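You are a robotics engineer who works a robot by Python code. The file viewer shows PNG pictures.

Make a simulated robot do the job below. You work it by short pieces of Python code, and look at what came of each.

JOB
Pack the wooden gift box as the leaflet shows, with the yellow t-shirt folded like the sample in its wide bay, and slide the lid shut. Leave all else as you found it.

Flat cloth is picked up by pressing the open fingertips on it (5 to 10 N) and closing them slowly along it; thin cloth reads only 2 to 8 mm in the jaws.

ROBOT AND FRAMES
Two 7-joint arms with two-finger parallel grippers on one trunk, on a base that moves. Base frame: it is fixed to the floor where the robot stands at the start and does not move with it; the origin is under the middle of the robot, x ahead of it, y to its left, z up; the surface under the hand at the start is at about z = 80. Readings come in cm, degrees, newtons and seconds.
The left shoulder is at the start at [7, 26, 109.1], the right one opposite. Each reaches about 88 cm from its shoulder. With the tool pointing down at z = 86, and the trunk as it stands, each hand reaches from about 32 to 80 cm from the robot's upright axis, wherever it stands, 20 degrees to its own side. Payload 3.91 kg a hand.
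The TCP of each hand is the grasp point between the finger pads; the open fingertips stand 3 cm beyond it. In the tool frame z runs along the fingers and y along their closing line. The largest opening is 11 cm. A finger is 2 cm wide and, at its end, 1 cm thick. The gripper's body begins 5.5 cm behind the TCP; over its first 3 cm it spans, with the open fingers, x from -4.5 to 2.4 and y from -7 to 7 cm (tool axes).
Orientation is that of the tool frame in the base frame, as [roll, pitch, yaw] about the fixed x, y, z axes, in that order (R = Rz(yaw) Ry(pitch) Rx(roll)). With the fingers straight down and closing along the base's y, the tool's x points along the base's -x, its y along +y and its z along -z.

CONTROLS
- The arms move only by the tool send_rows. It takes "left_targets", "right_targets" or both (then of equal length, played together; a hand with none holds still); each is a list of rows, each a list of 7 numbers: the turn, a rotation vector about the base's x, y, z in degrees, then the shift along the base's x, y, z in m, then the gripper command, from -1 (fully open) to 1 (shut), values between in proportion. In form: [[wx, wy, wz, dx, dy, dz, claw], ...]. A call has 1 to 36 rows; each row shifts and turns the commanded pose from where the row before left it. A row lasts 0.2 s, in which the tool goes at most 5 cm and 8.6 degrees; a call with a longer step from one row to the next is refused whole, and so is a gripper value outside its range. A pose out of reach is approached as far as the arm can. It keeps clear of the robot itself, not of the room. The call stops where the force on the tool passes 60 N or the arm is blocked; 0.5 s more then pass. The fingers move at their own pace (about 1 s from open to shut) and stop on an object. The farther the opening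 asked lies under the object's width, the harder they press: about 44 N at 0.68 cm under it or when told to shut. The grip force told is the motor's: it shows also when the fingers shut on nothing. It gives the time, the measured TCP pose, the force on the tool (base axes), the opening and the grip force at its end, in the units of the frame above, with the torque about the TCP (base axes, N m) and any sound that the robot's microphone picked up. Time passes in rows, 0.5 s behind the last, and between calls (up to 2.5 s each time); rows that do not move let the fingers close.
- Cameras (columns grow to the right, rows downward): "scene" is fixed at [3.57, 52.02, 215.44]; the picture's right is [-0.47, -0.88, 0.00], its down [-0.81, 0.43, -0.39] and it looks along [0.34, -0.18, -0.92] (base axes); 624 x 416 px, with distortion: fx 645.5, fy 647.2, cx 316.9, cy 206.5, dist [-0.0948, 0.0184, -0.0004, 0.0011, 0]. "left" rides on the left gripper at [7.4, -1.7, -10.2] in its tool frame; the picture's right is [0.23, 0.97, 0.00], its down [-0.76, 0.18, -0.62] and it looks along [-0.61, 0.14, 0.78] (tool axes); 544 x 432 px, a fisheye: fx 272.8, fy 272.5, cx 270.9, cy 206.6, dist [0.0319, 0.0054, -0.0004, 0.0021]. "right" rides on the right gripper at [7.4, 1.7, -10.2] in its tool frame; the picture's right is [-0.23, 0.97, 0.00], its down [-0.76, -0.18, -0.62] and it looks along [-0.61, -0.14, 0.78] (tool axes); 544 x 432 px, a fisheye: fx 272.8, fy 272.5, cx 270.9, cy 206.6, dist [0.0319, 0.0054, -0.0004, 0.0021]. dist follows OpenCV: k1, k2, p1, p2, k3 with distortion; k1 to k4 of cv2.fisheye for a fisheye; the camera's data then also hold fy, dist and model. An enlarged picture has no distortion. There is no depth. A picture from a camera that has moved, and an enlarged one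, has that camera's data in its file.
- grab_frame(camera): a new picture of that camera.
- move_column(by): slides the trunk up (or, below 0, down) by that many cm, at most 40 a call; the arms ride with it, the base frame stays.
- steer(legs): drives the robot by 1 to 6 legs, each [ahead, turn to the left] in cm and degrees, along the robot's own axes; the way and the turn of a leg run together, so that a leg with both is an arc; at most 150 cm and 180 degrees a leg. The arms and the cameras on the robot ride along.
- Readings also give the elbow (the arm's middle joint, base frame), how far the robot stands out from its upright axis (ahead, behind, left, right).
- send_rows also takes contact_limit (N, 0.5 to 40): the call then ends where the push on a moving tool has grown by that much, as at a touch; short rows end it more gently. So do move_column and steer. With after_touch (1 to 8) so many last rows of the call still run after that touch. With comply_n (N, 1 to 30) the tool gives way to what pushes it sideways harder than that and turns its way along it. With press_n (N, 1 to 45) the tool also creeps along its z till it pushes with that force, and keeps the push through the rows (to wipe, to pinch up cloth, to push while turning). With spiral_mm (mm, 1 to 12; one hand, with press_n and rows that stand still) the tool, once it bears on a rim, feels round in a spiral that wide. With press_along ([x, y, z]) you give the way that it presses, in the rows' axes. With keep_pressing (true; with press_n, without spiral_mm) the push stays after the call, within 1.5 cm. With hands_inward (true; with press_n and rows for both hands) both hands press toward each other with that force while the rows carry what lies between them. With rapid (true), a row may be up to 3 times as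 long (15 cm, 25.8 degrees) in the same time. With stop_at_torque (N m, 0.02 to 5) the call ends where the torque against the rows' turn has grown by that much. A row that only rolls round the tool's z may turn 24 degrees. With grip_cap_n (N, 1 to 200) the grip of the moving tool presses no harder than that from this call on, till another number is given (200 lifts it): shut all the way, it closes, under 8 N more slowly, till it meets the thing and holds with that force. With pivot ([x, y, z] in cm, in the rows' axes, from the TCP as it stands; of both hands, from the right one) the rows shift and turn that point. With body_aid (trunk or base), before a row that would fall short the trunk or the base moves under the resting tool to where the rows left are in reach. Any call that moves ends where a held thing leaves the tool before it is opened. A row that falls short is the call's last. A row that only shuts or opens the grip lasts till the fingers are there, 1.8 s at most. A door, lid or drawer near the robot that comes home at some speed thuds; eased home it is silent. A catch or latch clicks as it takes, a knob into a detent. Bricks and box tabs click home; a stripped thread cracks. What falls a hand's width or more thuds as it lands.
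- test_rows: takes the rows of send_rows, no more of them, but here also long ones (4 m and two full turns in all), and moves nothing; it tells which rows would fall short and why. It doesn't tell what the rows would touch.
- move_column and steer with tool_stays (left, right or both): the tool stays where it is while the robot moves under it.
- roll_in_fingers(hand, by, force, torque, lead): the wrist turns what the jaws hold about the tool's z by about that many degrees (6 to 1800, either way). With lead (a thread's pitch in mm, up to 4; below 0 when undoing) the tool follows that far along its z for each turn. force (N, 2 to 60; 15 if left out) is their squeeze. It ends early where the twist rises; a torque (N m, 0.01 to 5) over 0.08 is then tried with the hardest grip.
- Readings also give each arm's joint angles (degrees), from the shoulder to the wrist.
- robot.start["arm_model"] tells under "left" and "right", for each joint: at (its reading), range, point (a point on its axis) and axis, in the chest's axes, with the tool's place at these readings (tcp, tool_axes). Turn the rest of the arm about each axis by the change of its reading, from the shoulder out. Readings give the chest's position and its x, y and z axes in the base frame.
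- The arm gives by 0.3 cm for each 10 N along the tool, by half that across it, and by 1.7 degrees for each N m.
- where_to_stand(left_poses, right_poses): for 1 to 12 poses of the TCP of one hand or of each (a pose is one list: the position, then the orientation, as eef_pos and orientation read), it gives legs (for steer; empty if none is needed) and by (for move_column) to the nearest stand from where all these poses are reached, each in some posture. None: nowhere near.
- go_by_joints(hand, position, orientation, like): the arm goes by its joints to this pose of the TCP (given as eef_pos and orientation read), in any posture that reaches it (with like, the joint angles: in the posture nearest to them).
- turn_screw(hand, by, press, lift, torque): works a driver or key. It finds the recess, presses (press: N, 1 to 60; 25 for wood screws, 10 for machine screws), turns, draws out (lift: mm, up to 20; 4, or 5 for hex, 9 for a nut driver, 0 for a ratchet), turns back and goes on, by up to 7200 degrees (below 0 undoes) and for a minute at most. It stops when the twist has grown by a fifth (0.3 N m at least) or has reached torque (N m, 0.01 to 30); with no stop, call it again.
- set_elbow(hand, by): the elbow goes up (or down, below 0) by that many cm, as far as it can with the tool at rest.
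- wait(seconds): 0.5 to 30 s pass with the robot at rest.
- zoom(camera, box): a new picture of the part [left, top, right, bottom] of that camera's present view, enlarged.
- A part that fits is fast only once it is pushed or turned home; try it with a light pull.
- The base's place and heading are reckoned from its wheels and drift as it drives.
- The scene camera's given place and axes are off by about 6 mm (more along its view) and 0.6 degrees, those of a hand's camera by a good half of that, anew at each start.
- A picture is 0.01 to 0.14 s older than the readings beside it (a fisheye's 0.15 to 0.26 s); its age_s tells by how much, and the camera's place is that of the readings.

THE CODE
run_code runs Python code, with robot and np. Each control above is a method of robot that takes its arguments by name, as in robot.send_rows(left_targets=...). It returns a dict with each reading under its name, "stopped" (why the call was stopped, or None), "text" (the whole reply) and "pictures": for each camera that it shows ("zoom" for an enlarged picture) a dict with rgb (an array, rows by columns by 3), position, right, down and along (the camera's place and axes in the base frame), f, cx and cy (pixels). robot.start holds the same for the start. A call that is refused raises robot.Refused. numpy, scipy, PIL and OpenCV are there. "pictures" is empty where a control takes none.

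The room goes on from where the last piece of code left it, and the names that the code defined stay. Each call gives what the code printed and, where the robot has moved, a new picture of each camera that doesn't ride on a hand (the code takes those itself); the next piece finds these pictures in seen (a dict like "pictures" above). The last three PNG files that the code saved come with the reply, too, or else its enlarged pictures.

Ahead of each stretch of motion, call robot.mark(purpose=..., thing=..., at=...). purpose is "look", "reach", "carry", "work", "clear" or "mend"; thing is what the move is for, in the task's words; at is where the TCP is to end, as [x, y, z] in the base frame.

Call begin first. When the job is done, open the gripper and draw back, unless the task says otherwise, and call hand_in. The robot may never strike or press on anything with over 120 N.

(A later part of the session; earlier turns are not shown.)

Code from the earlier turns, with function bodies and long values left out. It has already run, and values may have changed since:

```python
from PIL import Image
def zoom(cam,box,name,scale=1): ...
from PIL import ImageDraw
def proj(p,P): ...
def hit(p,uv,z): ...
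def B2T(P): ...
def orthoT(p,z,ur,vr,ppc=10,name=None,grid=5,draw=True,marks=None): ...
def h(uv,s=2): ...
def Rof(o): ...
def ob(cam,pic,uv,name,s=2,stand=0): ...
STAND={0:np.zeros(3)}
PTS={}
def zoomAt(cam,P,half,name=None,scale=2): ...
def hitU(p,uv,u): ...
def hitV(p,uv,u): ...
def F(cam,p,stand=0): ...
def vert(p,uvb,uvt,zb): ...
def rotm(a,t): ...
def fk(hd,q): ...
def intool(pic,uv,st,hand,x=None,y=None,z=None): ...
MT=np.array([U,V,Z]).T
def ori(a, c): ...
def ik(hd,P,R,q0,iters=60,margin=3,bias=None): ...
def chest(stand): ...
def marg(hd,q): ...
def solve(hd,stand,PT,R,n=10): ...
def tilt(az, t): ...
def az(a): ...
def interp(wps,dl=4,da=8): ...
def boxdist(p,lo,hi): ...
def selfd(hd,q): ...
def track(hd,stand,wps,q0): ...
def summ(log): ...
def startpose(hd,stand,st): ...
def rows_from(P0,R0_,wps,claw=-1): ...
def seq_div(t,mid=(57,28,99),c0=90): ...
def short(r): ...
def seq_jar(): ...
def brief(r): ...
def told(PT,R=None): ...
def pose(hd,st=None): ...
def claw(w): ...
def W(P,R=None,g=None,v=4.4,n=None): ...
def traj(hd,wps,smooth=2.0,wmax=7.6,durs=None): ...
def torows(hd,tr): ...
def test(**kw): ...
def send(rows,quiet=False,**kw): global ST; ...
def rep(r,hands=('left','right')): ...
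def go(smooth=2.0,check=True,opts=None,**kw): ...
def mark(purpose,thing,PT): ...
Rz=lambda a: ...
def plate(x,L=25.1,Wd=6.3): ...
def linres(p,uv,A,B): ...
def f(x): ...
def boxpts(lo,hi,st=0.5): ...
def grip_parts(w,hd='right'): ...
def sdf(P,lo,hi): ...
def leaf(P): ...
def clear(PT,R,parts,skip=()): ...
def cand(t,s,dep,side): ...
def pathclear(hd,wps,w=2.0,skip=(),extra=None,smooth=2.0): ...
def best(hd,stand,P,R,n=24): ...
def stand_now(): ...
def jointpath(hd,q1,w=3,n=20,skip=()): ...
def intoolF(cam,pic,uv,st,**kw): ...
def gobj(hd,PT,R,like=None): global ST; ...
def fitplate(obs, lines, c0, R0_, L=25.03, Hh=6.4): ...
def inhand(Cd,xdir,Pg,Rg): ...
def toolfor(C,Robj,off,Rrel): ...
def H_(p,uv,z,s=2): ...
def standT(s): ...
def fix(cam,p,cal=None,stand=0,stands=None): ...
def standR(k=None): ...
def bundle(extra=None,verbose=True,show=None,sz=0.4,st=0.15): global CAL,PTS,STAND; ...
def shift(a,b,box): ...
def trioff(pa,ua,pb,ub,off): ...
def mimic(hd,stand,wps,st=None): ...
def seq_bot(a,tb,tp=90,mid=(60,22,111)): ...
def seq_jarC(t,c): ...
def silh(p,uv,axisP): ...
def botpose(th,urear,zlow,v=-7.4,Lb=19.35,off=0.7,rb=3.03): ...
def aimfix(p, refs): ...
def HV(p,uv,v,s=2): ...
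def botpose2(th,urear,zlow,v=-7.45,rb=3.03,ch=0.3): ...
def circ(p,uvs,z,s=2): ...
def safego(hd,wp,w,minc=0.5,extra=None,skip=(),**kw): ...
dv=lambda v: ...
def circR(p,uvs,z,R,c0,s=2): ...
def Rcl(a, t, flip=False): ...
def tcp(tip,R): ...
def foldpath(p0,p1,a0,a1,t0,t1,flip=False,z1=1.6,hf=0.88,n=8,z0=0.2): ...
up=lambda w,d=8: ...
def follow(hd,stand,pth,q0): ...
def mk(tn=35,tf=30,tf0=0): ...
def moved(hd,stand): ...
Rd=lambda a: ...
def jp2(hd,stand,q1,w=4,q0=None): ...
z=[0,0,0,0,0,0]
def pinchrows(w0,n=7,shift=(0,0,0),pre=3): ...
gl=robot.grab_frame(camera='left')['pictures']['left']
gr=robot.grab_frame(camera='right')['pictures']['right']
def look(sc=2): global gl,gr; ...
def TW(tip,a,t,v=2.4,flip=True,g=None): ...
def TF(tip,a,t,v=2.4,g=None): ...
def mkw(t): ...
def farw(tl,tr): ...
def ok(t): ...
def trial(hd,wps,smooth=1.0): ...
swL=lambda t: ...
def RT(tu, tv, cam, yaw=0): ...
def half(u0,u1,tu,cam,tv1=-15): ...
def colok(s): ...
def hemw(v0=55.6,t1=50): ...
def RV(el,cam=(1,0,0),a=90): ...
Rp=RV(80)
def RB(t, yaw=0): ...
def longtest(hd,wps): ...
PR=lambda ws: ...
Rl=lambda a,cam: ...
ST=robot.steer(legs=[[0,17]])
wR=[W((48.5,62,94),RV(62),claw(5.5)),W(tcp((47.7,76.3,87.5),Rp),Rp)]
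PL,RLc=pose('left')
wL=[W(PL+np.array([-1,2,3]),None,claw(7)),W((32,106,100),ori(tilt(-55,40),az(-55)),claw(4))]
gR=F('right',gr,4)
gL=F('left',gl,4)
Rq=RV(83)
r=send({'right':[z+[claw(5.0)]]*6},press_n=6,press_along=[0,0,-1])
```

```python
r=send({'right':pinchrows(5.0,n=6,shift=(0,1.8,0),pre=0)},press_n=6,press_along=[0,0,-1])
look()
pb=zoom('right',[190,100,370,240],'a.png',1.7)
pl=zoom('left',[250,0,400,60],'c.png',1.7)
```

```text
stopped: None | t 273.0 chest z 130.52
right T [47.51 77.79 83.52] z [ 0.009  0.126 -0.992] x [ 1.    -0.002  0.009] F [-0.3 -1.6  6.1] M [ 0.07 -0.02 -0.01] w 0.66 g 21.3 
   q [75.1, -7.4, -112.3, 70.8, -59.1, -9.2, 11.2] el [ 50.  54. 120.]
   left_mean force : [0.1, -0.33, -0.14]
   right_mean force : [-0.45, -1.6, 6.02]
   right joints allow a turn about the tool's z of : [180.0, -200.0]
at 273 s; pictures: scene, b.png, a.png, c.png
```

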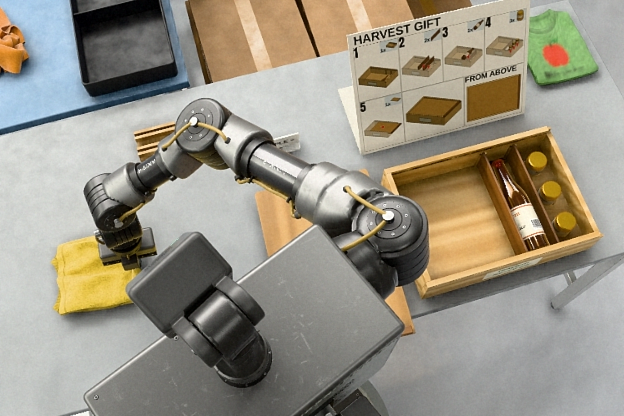

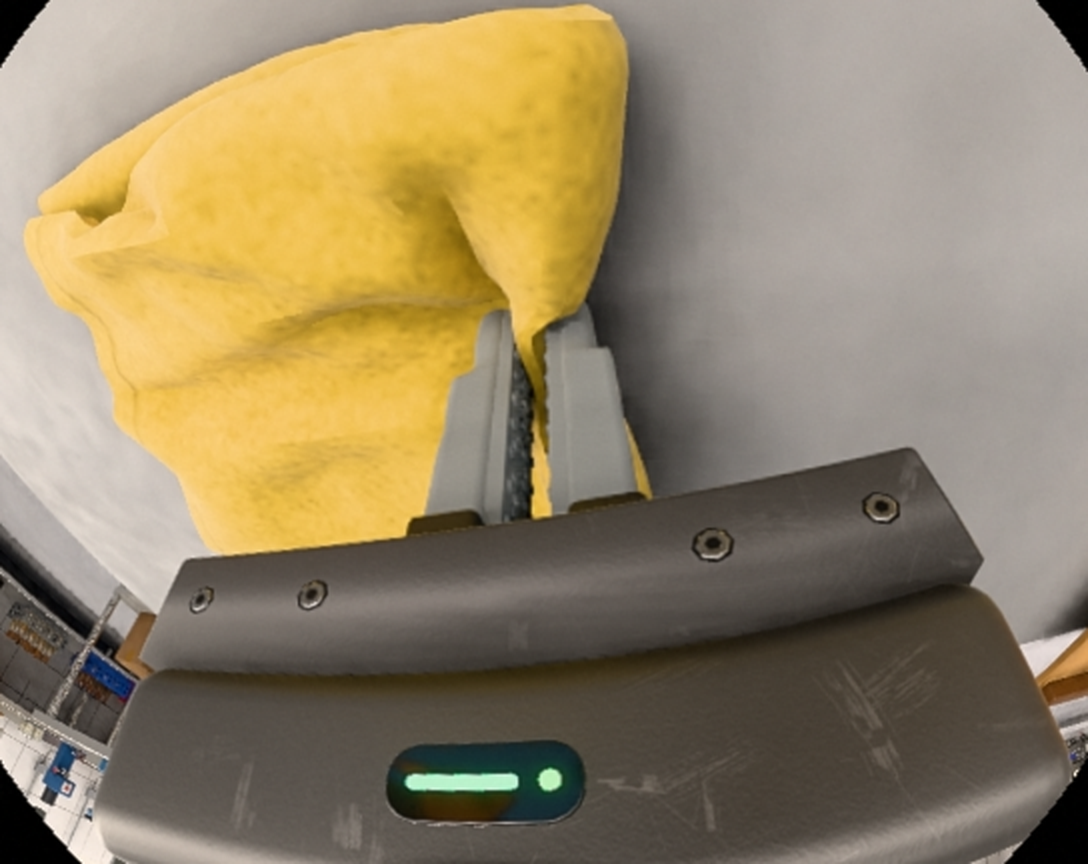

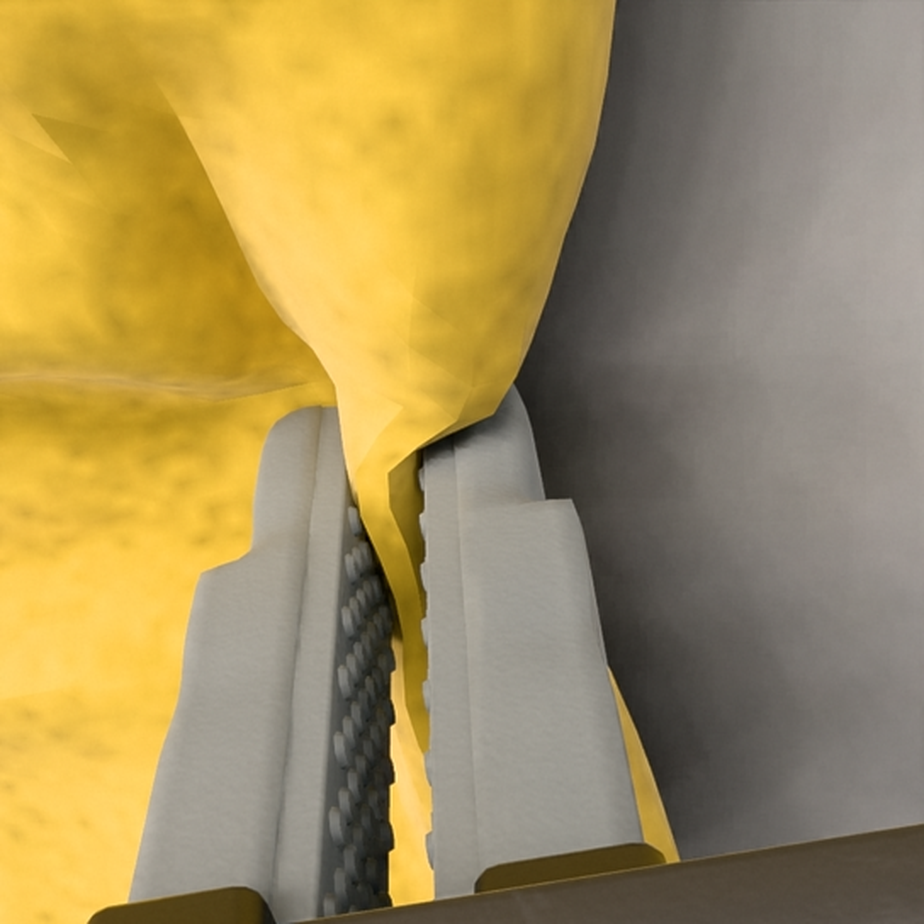

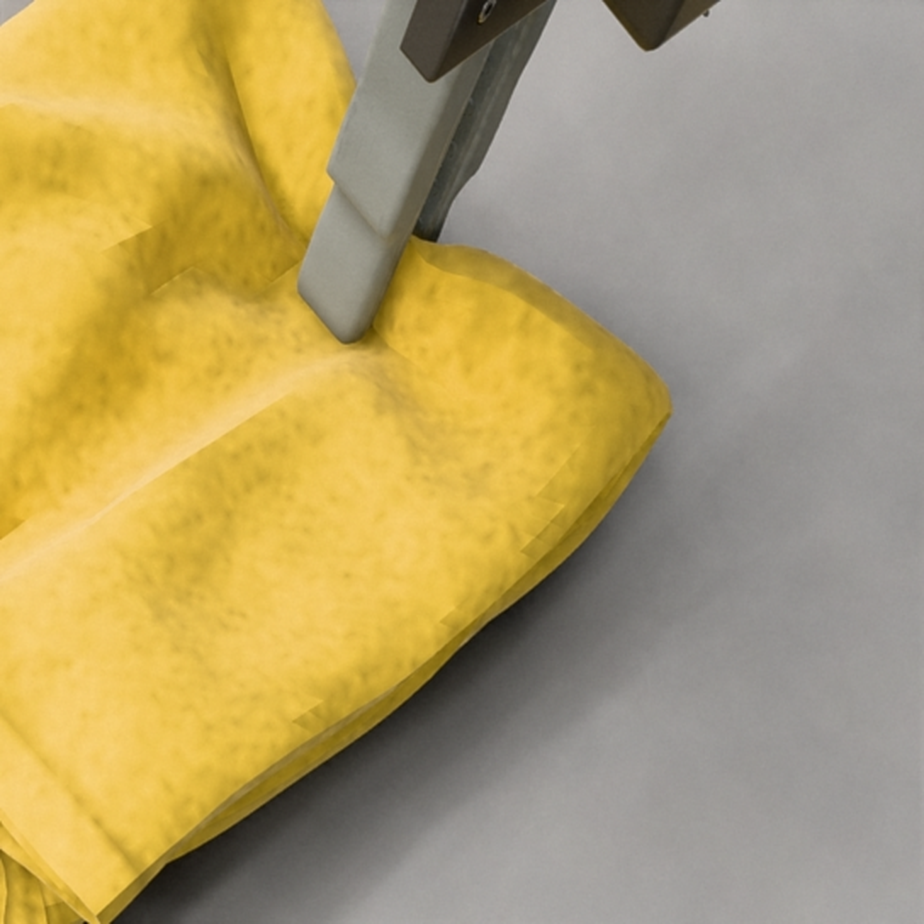

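```python
wR=[W((47.5,79.5,90),RV(74),v=2.2),W((47.5,82,98),RV(74),v=2.8),W((47.5,83,106),RV(80),v=2.8)]
mark('carry','yellow t-shirt',wR[-1]['P'])
r=go(right=wR,smooth=1.5)
if r:
    look()
    pl=zoom('left',[130,0,400,100],'c.png',1.7)
```

```text
stopped: None | t 275.7 chest z 130.4
right T [ 47.53  83.04 105.76] z [-0.01   0.176 -0.984] x [ 1.     0.007 -0.009] F [-0.2 -0.1 -0.4] M [ 0.03 -0.05 -0.03] w 0.64 g 20.6 
   q [99.0, -9.4, -100.7, 79.0, -70.0, 8.0, 22.4] el [ 50.  56. 136.]
   right joints allow a turn about the tool's z of : [150.0, -220.0]
at 276 s; pictures: scene, a.png, b.png, c.png
```

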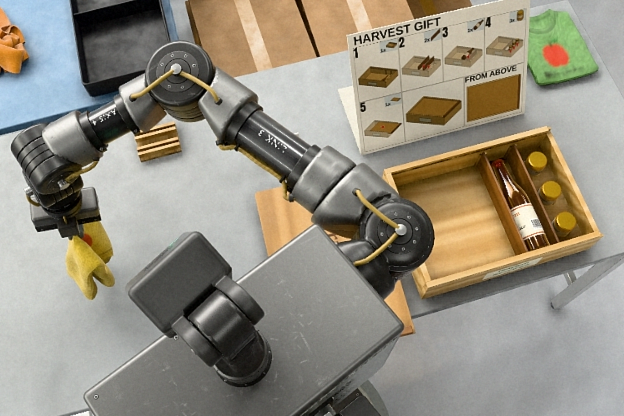

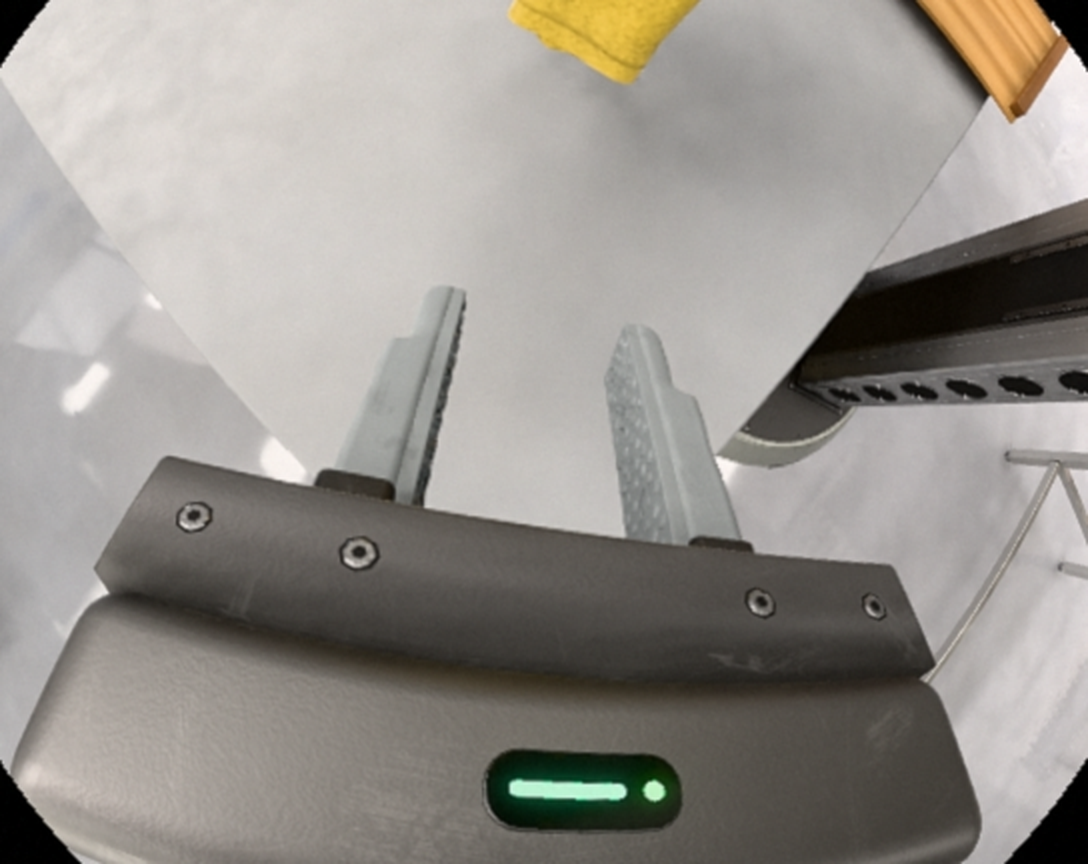

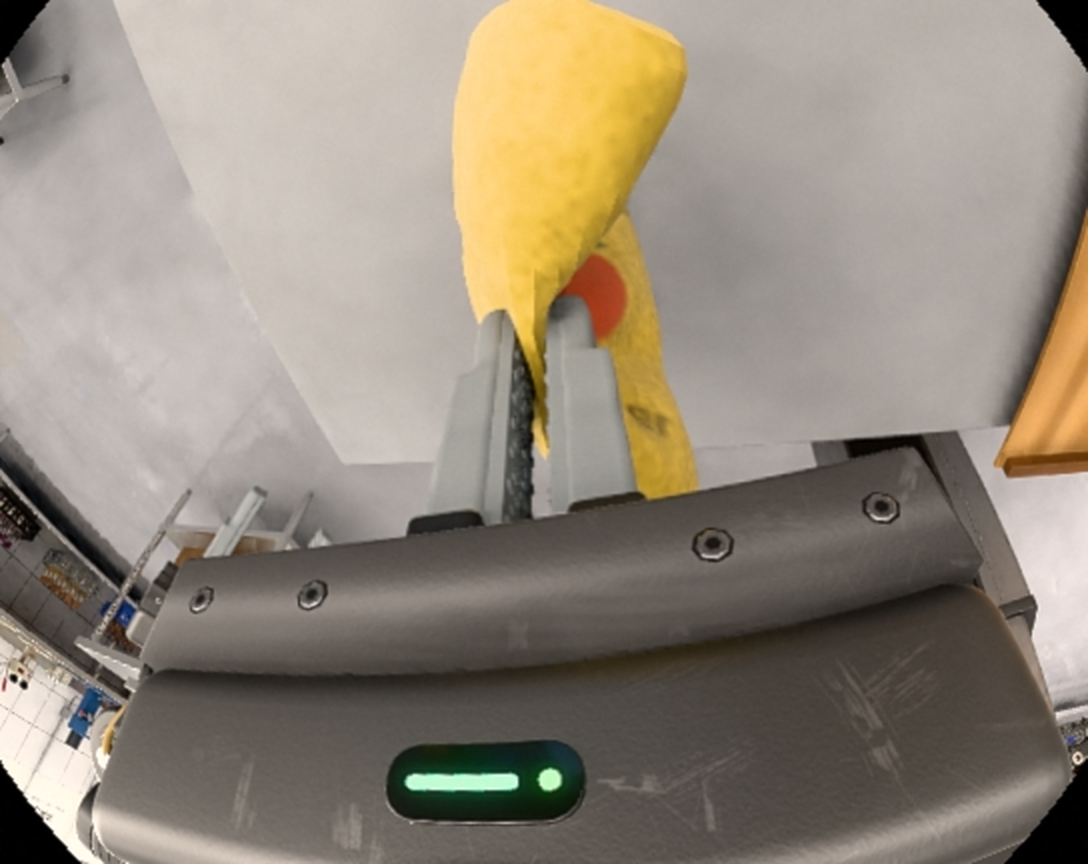

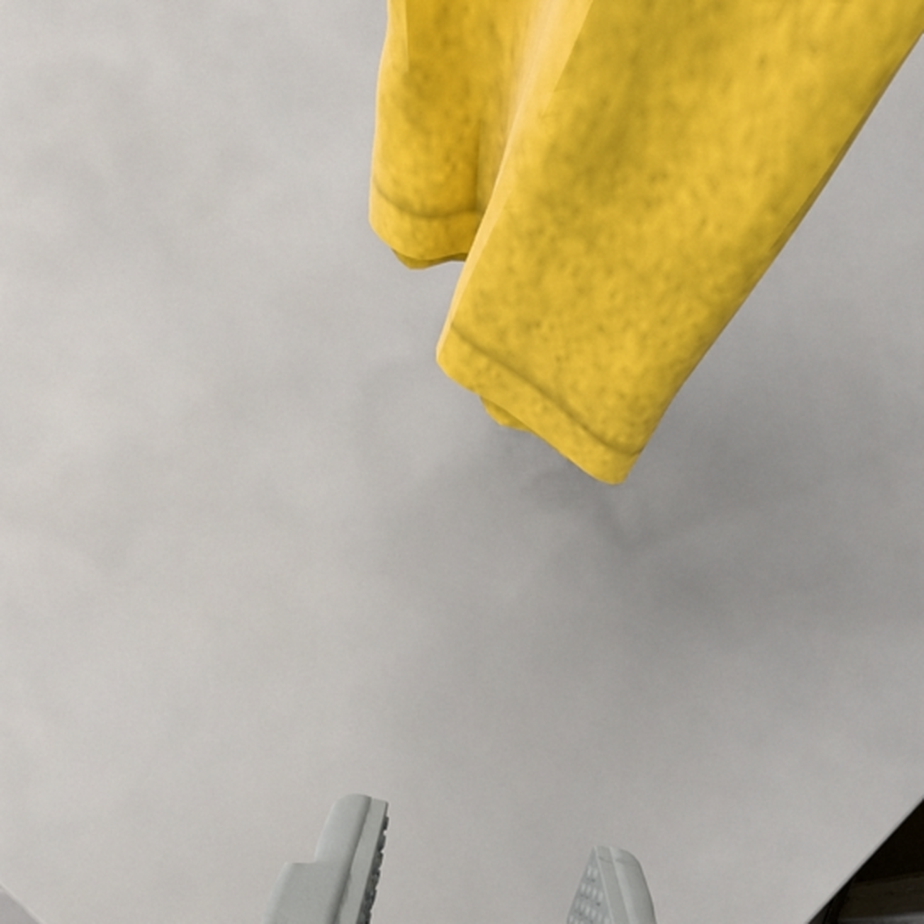

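```python
p=zoom('scene',[30,210,150,310],'a.png',2); pz=F('scene',p)
pl2=zoom('left',[0,0,544,432],'b.png',1.7)
rep(ST)
```

```text
stopped: None | t 275.7 chest z 130.4
left T [ 32.03 106.06  99.95] z [ 0.365 -0.527 -0.767] x [ 0.438 -0.63   0.641] F [ 0.1 -0.4 -0.6] M [0.05 0.01 0.02] w 4.18 g 0.1 
   q [90.1, 74.6, -110.0, 107.8, -42.2, 22.1, -131.2] el [ -1. 120. 129.]
right T [ 47.53  83.04 105.76] z [-0.01   0.176 -0.984] x [ 1.     0.007 -0.009] F [-0.2 -0.1 -0.4] M [ 0.03 -0.05 -0.03] w 0.64 g 20.6 
   q [99.0, -9.4, -100.7, 79.0, -70.0, 8.0, 22.4] el [ 50.  56. 136.]
   right joints allow a turn about the tool's z of : [150.0, -220.0]
at 278 s; pictures: a.png, b.png
```

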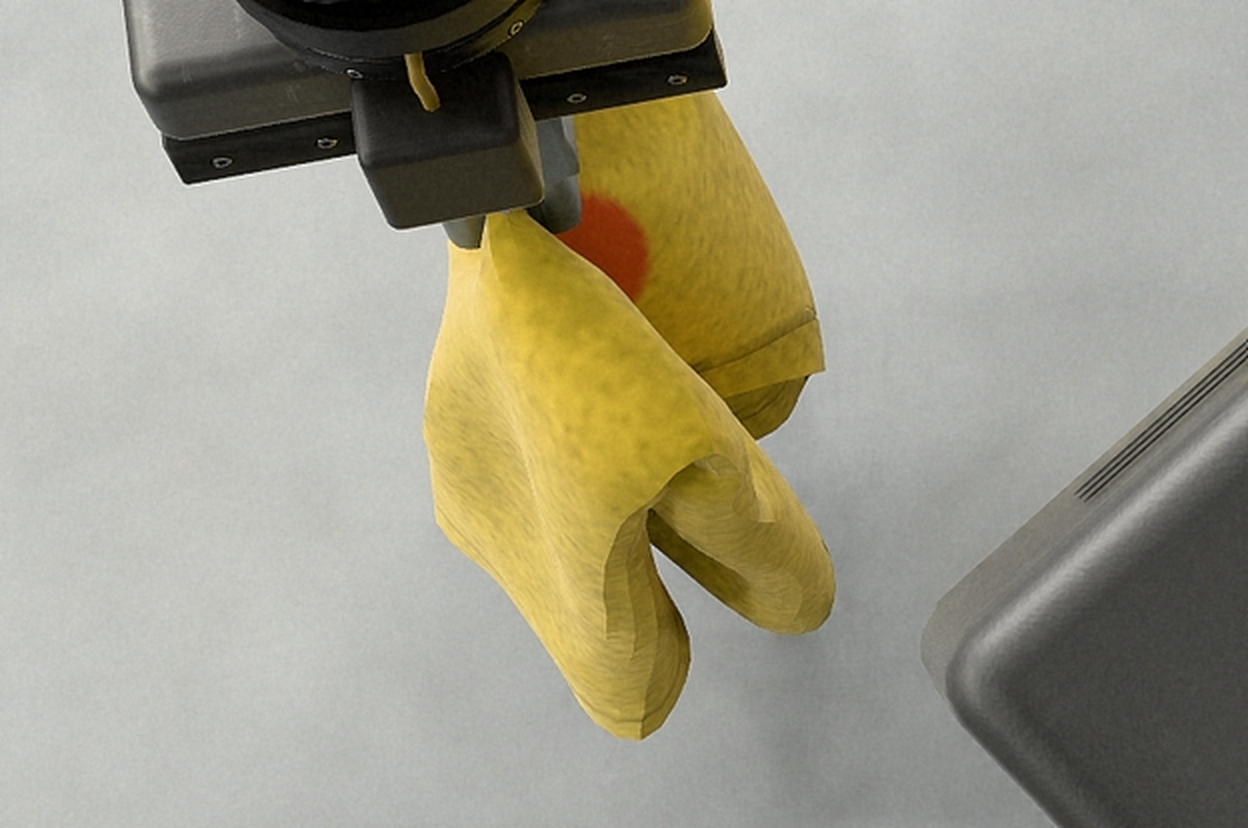

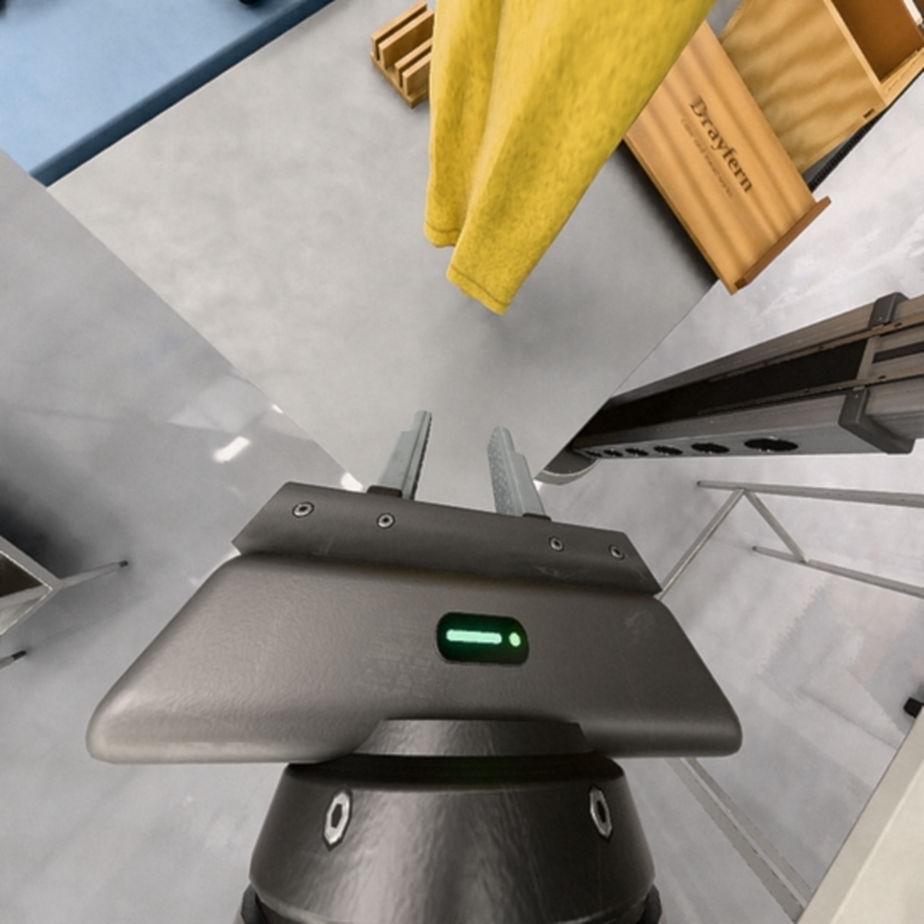

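```python
s_=stand_now(); print(s_)
def arc(s,d,th):
    u,v,hd_,cz=s; n=50
    for i in range(n):
        a=np.radians(hd_+th*(i+0.5)/n); u+=d/n*np.cos(a); v+=d/n*np.sin(a)
    return (u,v,hd_+th,cz)
for d,th,cz in ((-14,-30,138.4),(-12,-27,138.4),(-14,-24,138.4)):
    sQ=arc(s_[:3]+(cz,),d,th); P,R=moved('right',sQ); print(np.round(sQ,1),P.round(1),(MT.T@R)[:,0].round(2),moved('left',sQ)[0].round())
    carry=[W((41,40,114.5),Rd(-95)),W((43.5,24,114.5),Rd(-170)),W((44,12,114.5),Rd(-235)),W((44,7.6,113.5),Rd(-270))]
    lay3=[W(tcp(q,RB(t)),RB(t)) for q,t in (((44,7.6,105),0),((48,7.6,104),0),((48,7.6,101),0),((43.5,7.6,99.8),12),((38,7.6,96),20),((33,7.6,90),24),((30,7.6,85.5),22))]
    print(mimic('right',sQ,PR(carry+lay3))['text'][:300])
```

```text
(np.float64(5.278168088903383), np.float64(54.285682441829245), np.float64(22.485786216195574), 130.4)
[ -8.4  52.5  -7.5 138.4] [ 42.5  56.3 113.8] [ 0.87 -0.49 -0.01] [ 41.  84. 108.]
right hand would fall short: row 3, 4, 5, 6, 7, 8, 9, 10, 11 (row 3: joint 5, 7 at its end (1 is at the shoulder); short by 2.9 cm and 16.0 degrees; another posture of the arm reaches the last pose; with body_aid the robot looks for a place from which the rows are in reach)
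[ -6.5  52.4  -4.5 138.4] [ 44.2  58.9 113.8] [ 0.89 -0.45 -0.01] [ 41.  86. 108.]
right hand would fall short: row 3, 4, 5, 6, 7, 8, 9, 10, 11 (row 3: joint 5, 7 at its end (1 is at the shoulder); short by 4.4 cm and 24.0 degrees; another posture of the arm reaches the last pose; with body_aid the robot looks for a place from which the rows are in reach)
[ -8.4  51.8  -1.5 138.4] [ 41.9  60.8 113.8] [ 0.92 -0.4  -0.01] [ 37.  88. 108.]
right hand would fall short: row 3, 4, 5, 6, 7, 8, 9, 10, 11 (row 3: joint 5, 7 at its end (1 is at the shoulder); short by 4.4 cm and 24.0 degrees; another posture of the arm reaches the last pose; with body_aid the robot looks for a place from which the rows are in reach)
at 278 s; pictures: scene
```

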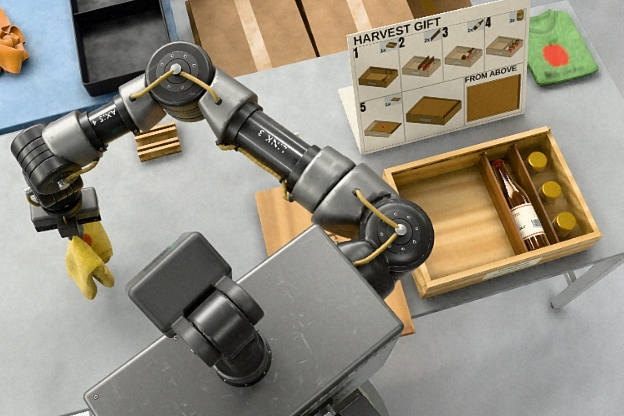

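```python
qR=ST['right_joint angles']
sQ=arc(s_[:3]+(138.4,),-14,-30)
o=follow('right',sQ,PR(carry+lay3),qR)
for q in o[2]: print(q)
for nm,c in (('late',[W((41,35,114.5),Rd(-70)),W((43,15,114.5),Rd(-130)),W((44,7.6,114.5),Rd(-190)),W((44,7.6,113.5),Rd(-270))]),
             ('late2',[W((36,35,114.5),Rd(-70)),W((38,12,114.5),Rd(-130)),W((41,5,114.5),Rd(-190)),W((44,7.6,113.5),Rd(-270))]),
             ('lean',[W((41,35,114.5),Rz(-70)@RV(80)),W((43,15,114.5),ori(tilt(0,12),az(-130))),W((44,7.6,114.5),ori(tilt(0,12),az(-190))),W((44,7.6,113.5),ori(tilt(0,12),az(-270)))])):
    for s in (sQ,arc(s_[:3]+(142,),-14,-30),arc(s_[:3]+(140,),-10,-40)):
        print(nm,np.round(s),mimic('right',s,PR(c+lay3))['text'][:150])
```

```text
[ 108.    6. -113.   97.  -67.   15.   88.]
[ 107.   25. -115.   96.  -71.   14.  142.]
[ 102.   35. -110.   74.  -81.   19.  169.]
[  97.    9. -144.   25.  -81.   79.  169.]
[  87.   12. -144.   16.  -81.   59.  169.]
[  83.    8. -144.    5.  -81.   58.  169.]
[  81.    9. -126.    5.  -81.   39.  169.]
[  79.   13. -119.    5.  -81.   37.  167.]
[ 72.  22. -83.   5. -81.  11. 151.]
[ 58.  32. -39.   5. -81. -15. 129.]
[ 52.  33. -36.   5. -81. -12. 123.]
late [ -8.  52.  -8. 138.] right hand would fall short: row 4, 5, 6, 7, 8, 9, 10, 11 (row 4: joint 5, 7 at its end (1 is at the shoulder); short by 0.5 cm and 39.0 degrees; anot
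late [ -8.  52.  -8. 142.] right hand would fall short: row 4, 5, 6, 7, 8, 9, 10, 11 (row 4: joint 5, 7 at its end (1 is at the shoulder); short by 0.5 cm and 37.0 degrees; anot
late [ -5.  54. -18. 140.] right hand would fall short: row 4, 5, 6, 7, 8, 9, 10, 11 (row 4: joint 5, 7 at its end (1 is at the shoulder); short by 0.4 cm and 34.0 degrees; anot
late2 [ -8.  52.  -8. 138.] right hand would fall short: row 4, 5, 6, 7, 8, 9, 10, 11 (row 4: joint 5, 7 at its end (1 is at the shoulder); short by 2.0 cm and 39.0 degrees; anot
late2 [ -8.  52.  -8. 142.] right hand would fall short: row 4, 5, 6, 7, 8, 9, 10, 11 (row 4: joint 5, 7 at its end (1 is at the shoulder); short by 1.9 cm and 38.0 degrees; anot
late2 [ -5.  54. -18. 140.] right hand would fall short: row 4, 5, 6, 7, 8, 9, 10, 11 (row 4: joint 5, 7 at its end (1 is at the shoulder); short by 1.8 cm and 35.0 degrees; anot
lean [ -8.  52.  -8. 138.] right hand would fall short: row 4, 5, 6, 7, 8, 9, 10, 11 (row 4: joint 5, 7 at its end (1 is at the shoulder); short by 0.5 cm and 42.0 degrees; anot
lean [ -8.  52.  -8. 142.] right hand would fall short: row 4, 5, 6, 7, 8, 9, 10, 11 (row 4: joint 5, 7 at its end (1 is at the shoulder); short by 0.5 cm and 40.0 degrees; anot
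lean [ -5.  54. -18. 140.] right hand would fall short: row 4, 5, 6, 7, 8, 9, 10, 11 (row 4: joint 5, 7 at its end (1 is at the shoulder); short by 0.5 cm and 38.0 degrees; anot
at 278 s; pictures: scene
```

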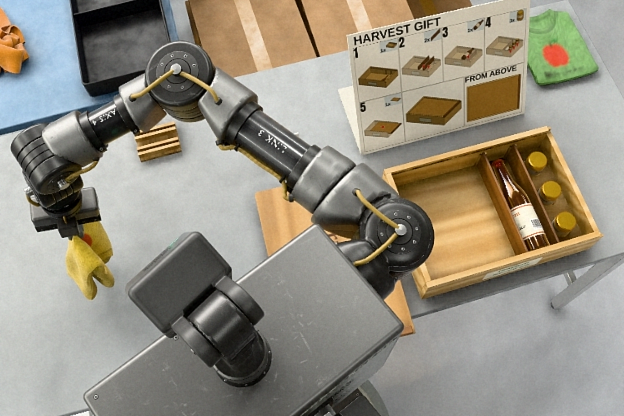

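```python
carry=[W((43,40,114.5),Rd(10)),W((44,22,114.5),Rd(55)),W((44,7.6,113.5),Rd(90))]
t=mimic('right',sQ,PR(carry+lay3))['text']; print(t[:300])
if ok(t):
    mark('carry','yellow t-shirt',(44,7.6,113.5))
    ST=robot.move_column(by=8)
    ST=robot.steer(legs=[[-14,-30]]); rep(ST); print(stand_now())
    STAND[5]=STAND[4].copy(); CUR=5
    look()
```

```text
every row is in reach
stopped: None | t 281.9 chest z 138.56
left T [ 40.75  83.31 107.9 ] z [ 0.047 -0.638 -0.768] x [ 0.058 -0.766  0.64 ] F [ 0.2 -0.3 -0.3] M [0.06 0.   0.01] w 4.18 g 0.0 
   q [89.5, 74.6, -109.6, 107.7, -42.2, 22.0, -131.4] el [ 18. 112. 137.]
right T [ 42.36  55.64 113.71] z [ 0.079  0.153 -0.985] x [ 0.861 -0.508 -0.01 ] F [-0.1  0.2 -0.4] M [-0.03 -0.05  0.04] w 0.62 g 19.8 
   q [99.0, -9.6, -100.9, 78.9, -69.9, 8.0, 22.9] el [ 30.  31. 144.]
(np.float64(-8.582635629490337), np.float64(52.616622463317356), np.float64(-8.014213783804426), 138.56)
at 282 s; pictures: scene, a.png, b.png
```

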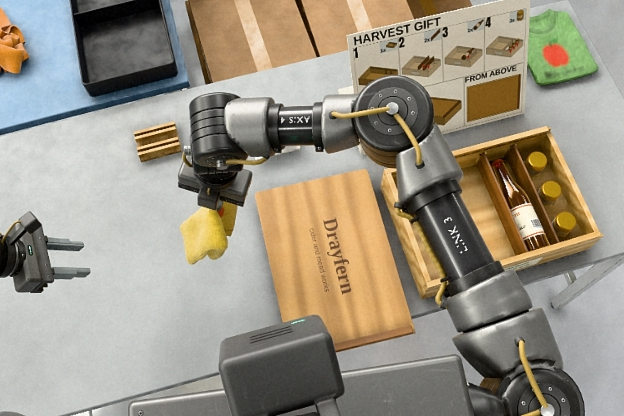

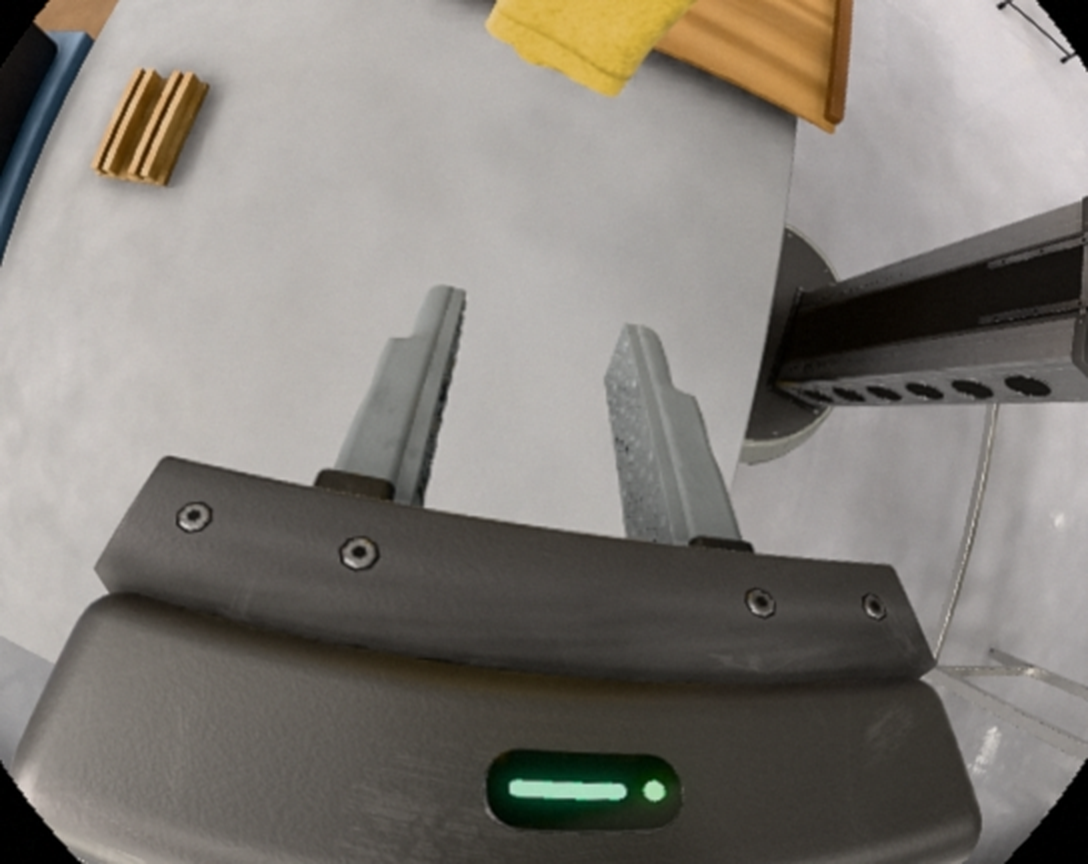

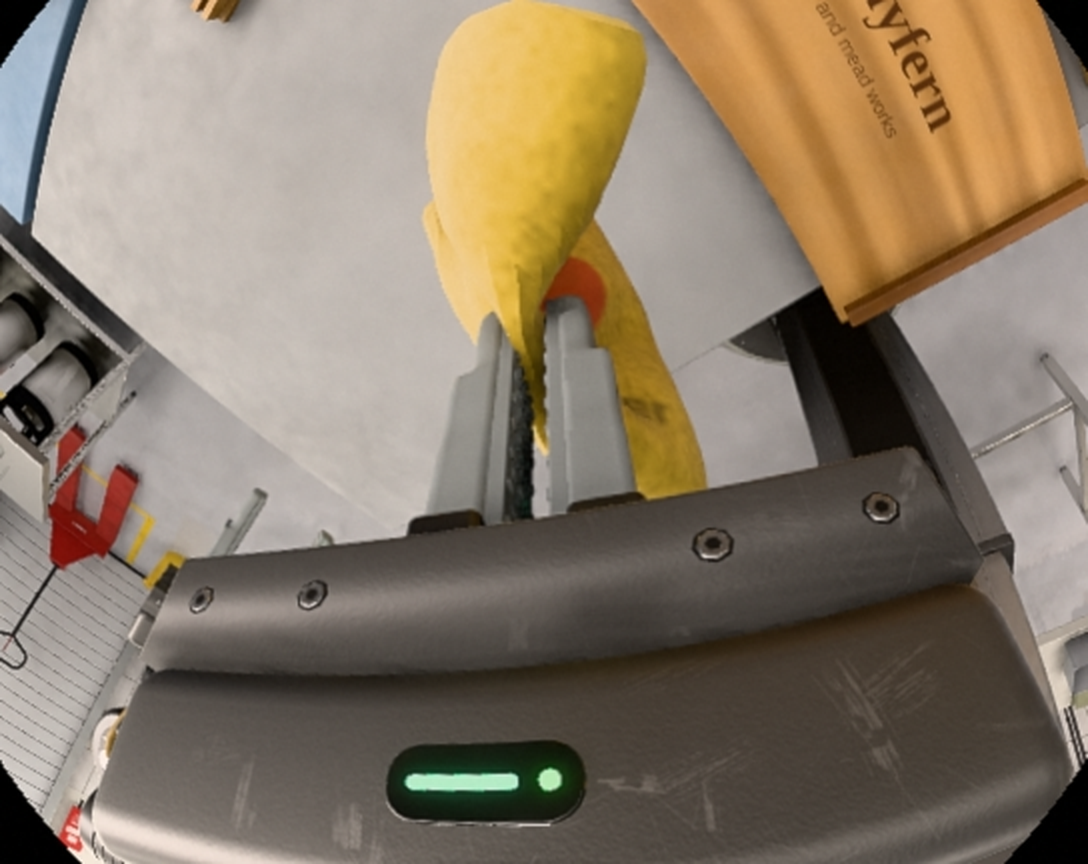

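```python
gl5,gr5=gl,gr
carry=[W((42.5,40,115),Rd(10),v=3.2),W((42.5,22,115),Rd(55),v=3.2),W((42.5,7.6,114.5),Rd(90),v=2.8)]
r=go(right=carry,smooth=3.0)
if r:
    look()
    p=zoom('scene',[360,120,540,300],'c.png',2); pz=F('scene',p)
    pl=zoom('left',[0,0,544,432],'a.png',1.7)
```

```text
stopped: None | t 288.9 chest z 138.57
right T [ 42.42   7.43 114.56] z [-0.002  0.002 -1.   ] x [0.004 1.    0.002] F [-0.3 -0.2 -0.5] M [ 0.01 -0.05 -0.11] w 0.5 g 43.6 
   q [112.9, 37.6, -129.1, 87.5, -66.3, 19.2, -140.1] el [ 19.   1. 149.]
   right joints allow a turn about the tool's z of : [310.0, -30.0]
at 290 s; pictures: scene, b.png, c.png, a.png
```

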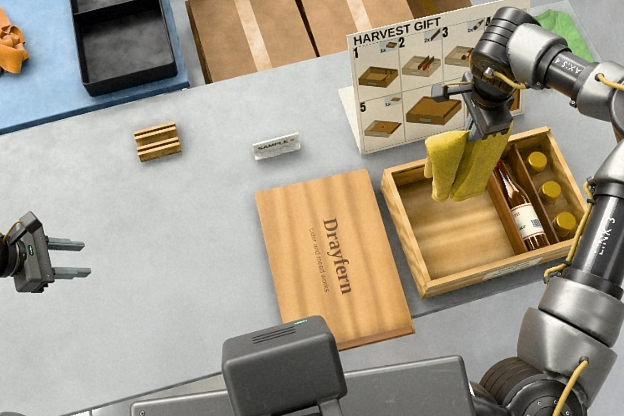

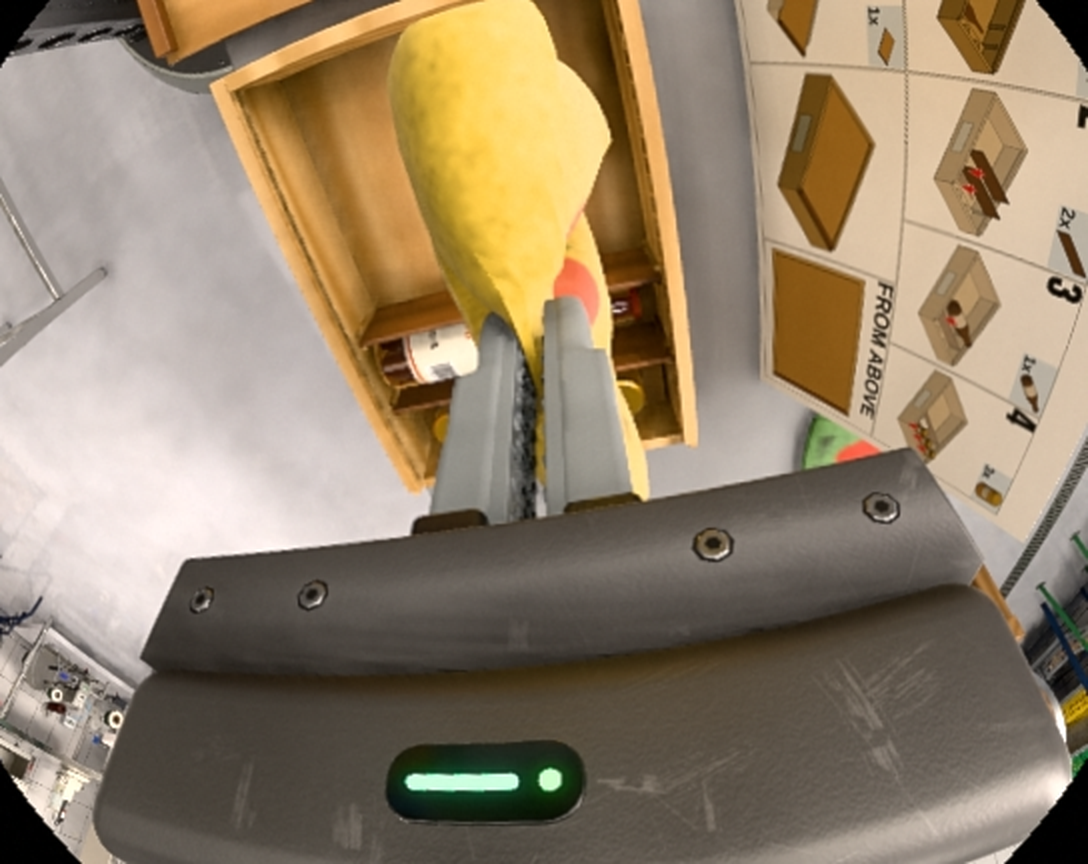

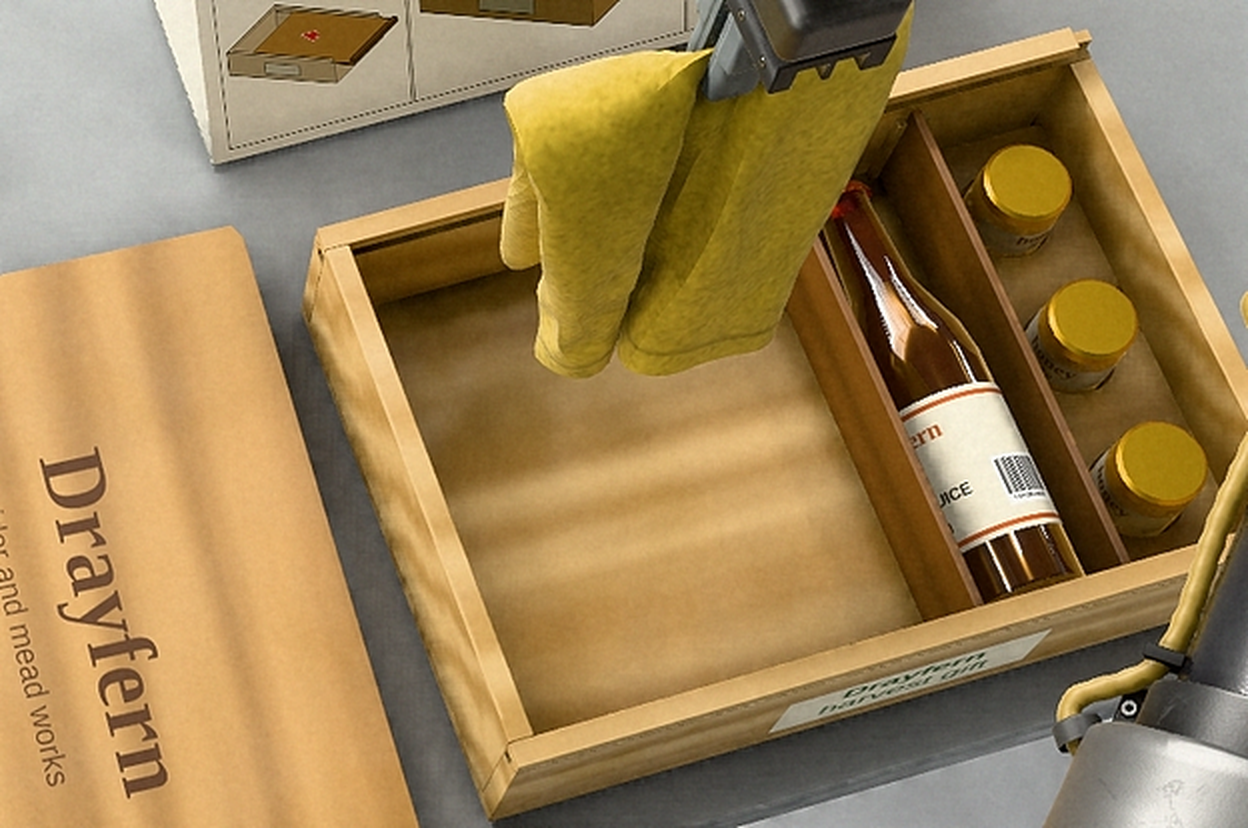

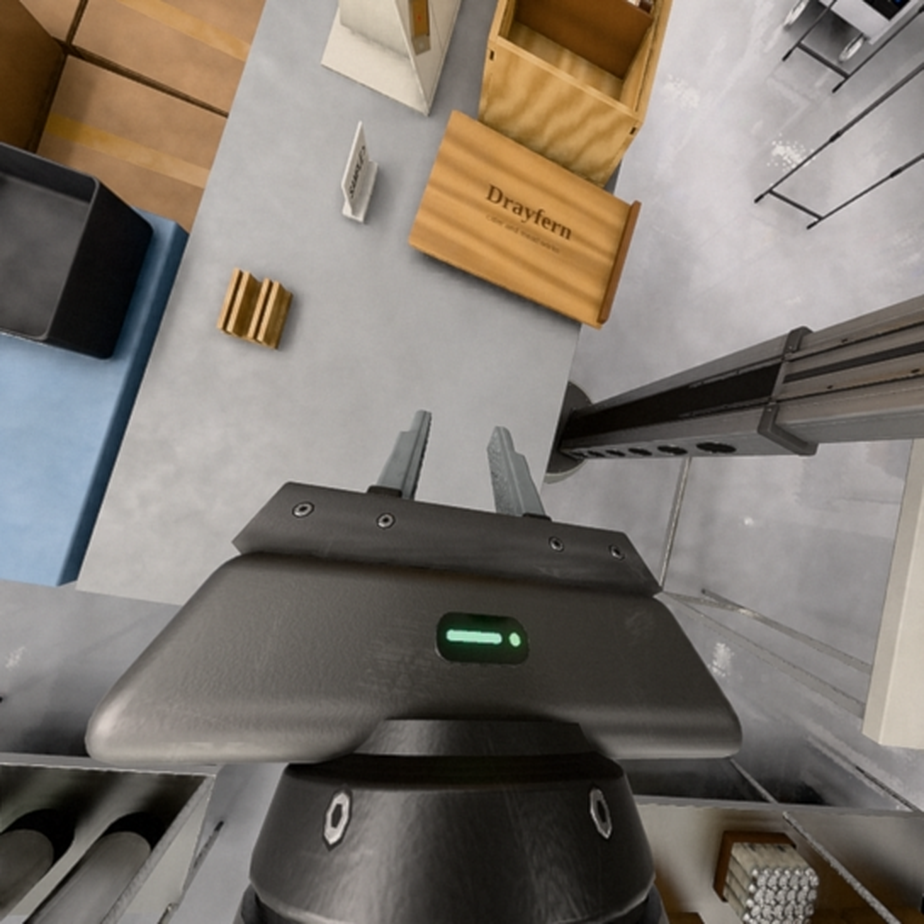

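```python
print(sorted(PTS))
def overlay(cam,pic,stand,names,name,s):
    q=F(cam,pic,stand); im=Image.fromarray(np.array(pic['rgb'],np.uint8)); im=im.resize((int(im.width*s),int(im.height*s)),Image.BICUBIC); d=ImageDraw.Draw(im)
    for n in names:
        a,b=(proj(q,PTS[n])[0]+0.5)*s; d.ellipse([a-3,b-3,a+3,b+3],outline=(255,0,255)); d.text((a+5,b),n,fill=(255,0,0))
    im.save(name)
BN=[n for n in PTS if n.startswith('b') or n.startswith('lid')]
z1=zoom('right',[60,0,180,110],'a.png',1.7); overlay('right',z1,5,BN,'a.png',1.7)
z2=zoom('right',[300,170,400,260],'b.png',1.7); overlay('right',z2,5,BN,'b.png',1.7)
overlay('left',pl,5,BN,'c.png',1.7)
```

```text
['D', 'bFLi', 'bFLo', 'bFRi', 'bFRo', 'bNLb', 'bNLi', 'bNLo', 'bNRi', 'bNRo', 'd1L', 'd1R', 'd1Rb', 'd2L', 'd2R', 'jA', 'jB', 'jC', 'leafB', 'lidNL', 'lidNR', 'n', 'r1', 'r2', 'r3', 'r4', 'shFhem', 'shFpit', 'shFs1', 'shFs2', 'shNhem', 'shNpit', 'shNs1', 'shNs2', 'shoulderL', 'silN1', 'silN2', 'smpC', 'smpStem', 'tabFR', 'w1', 'w2', 'w3']
at 290 s; pictures: a.png, b.png, c.png
```

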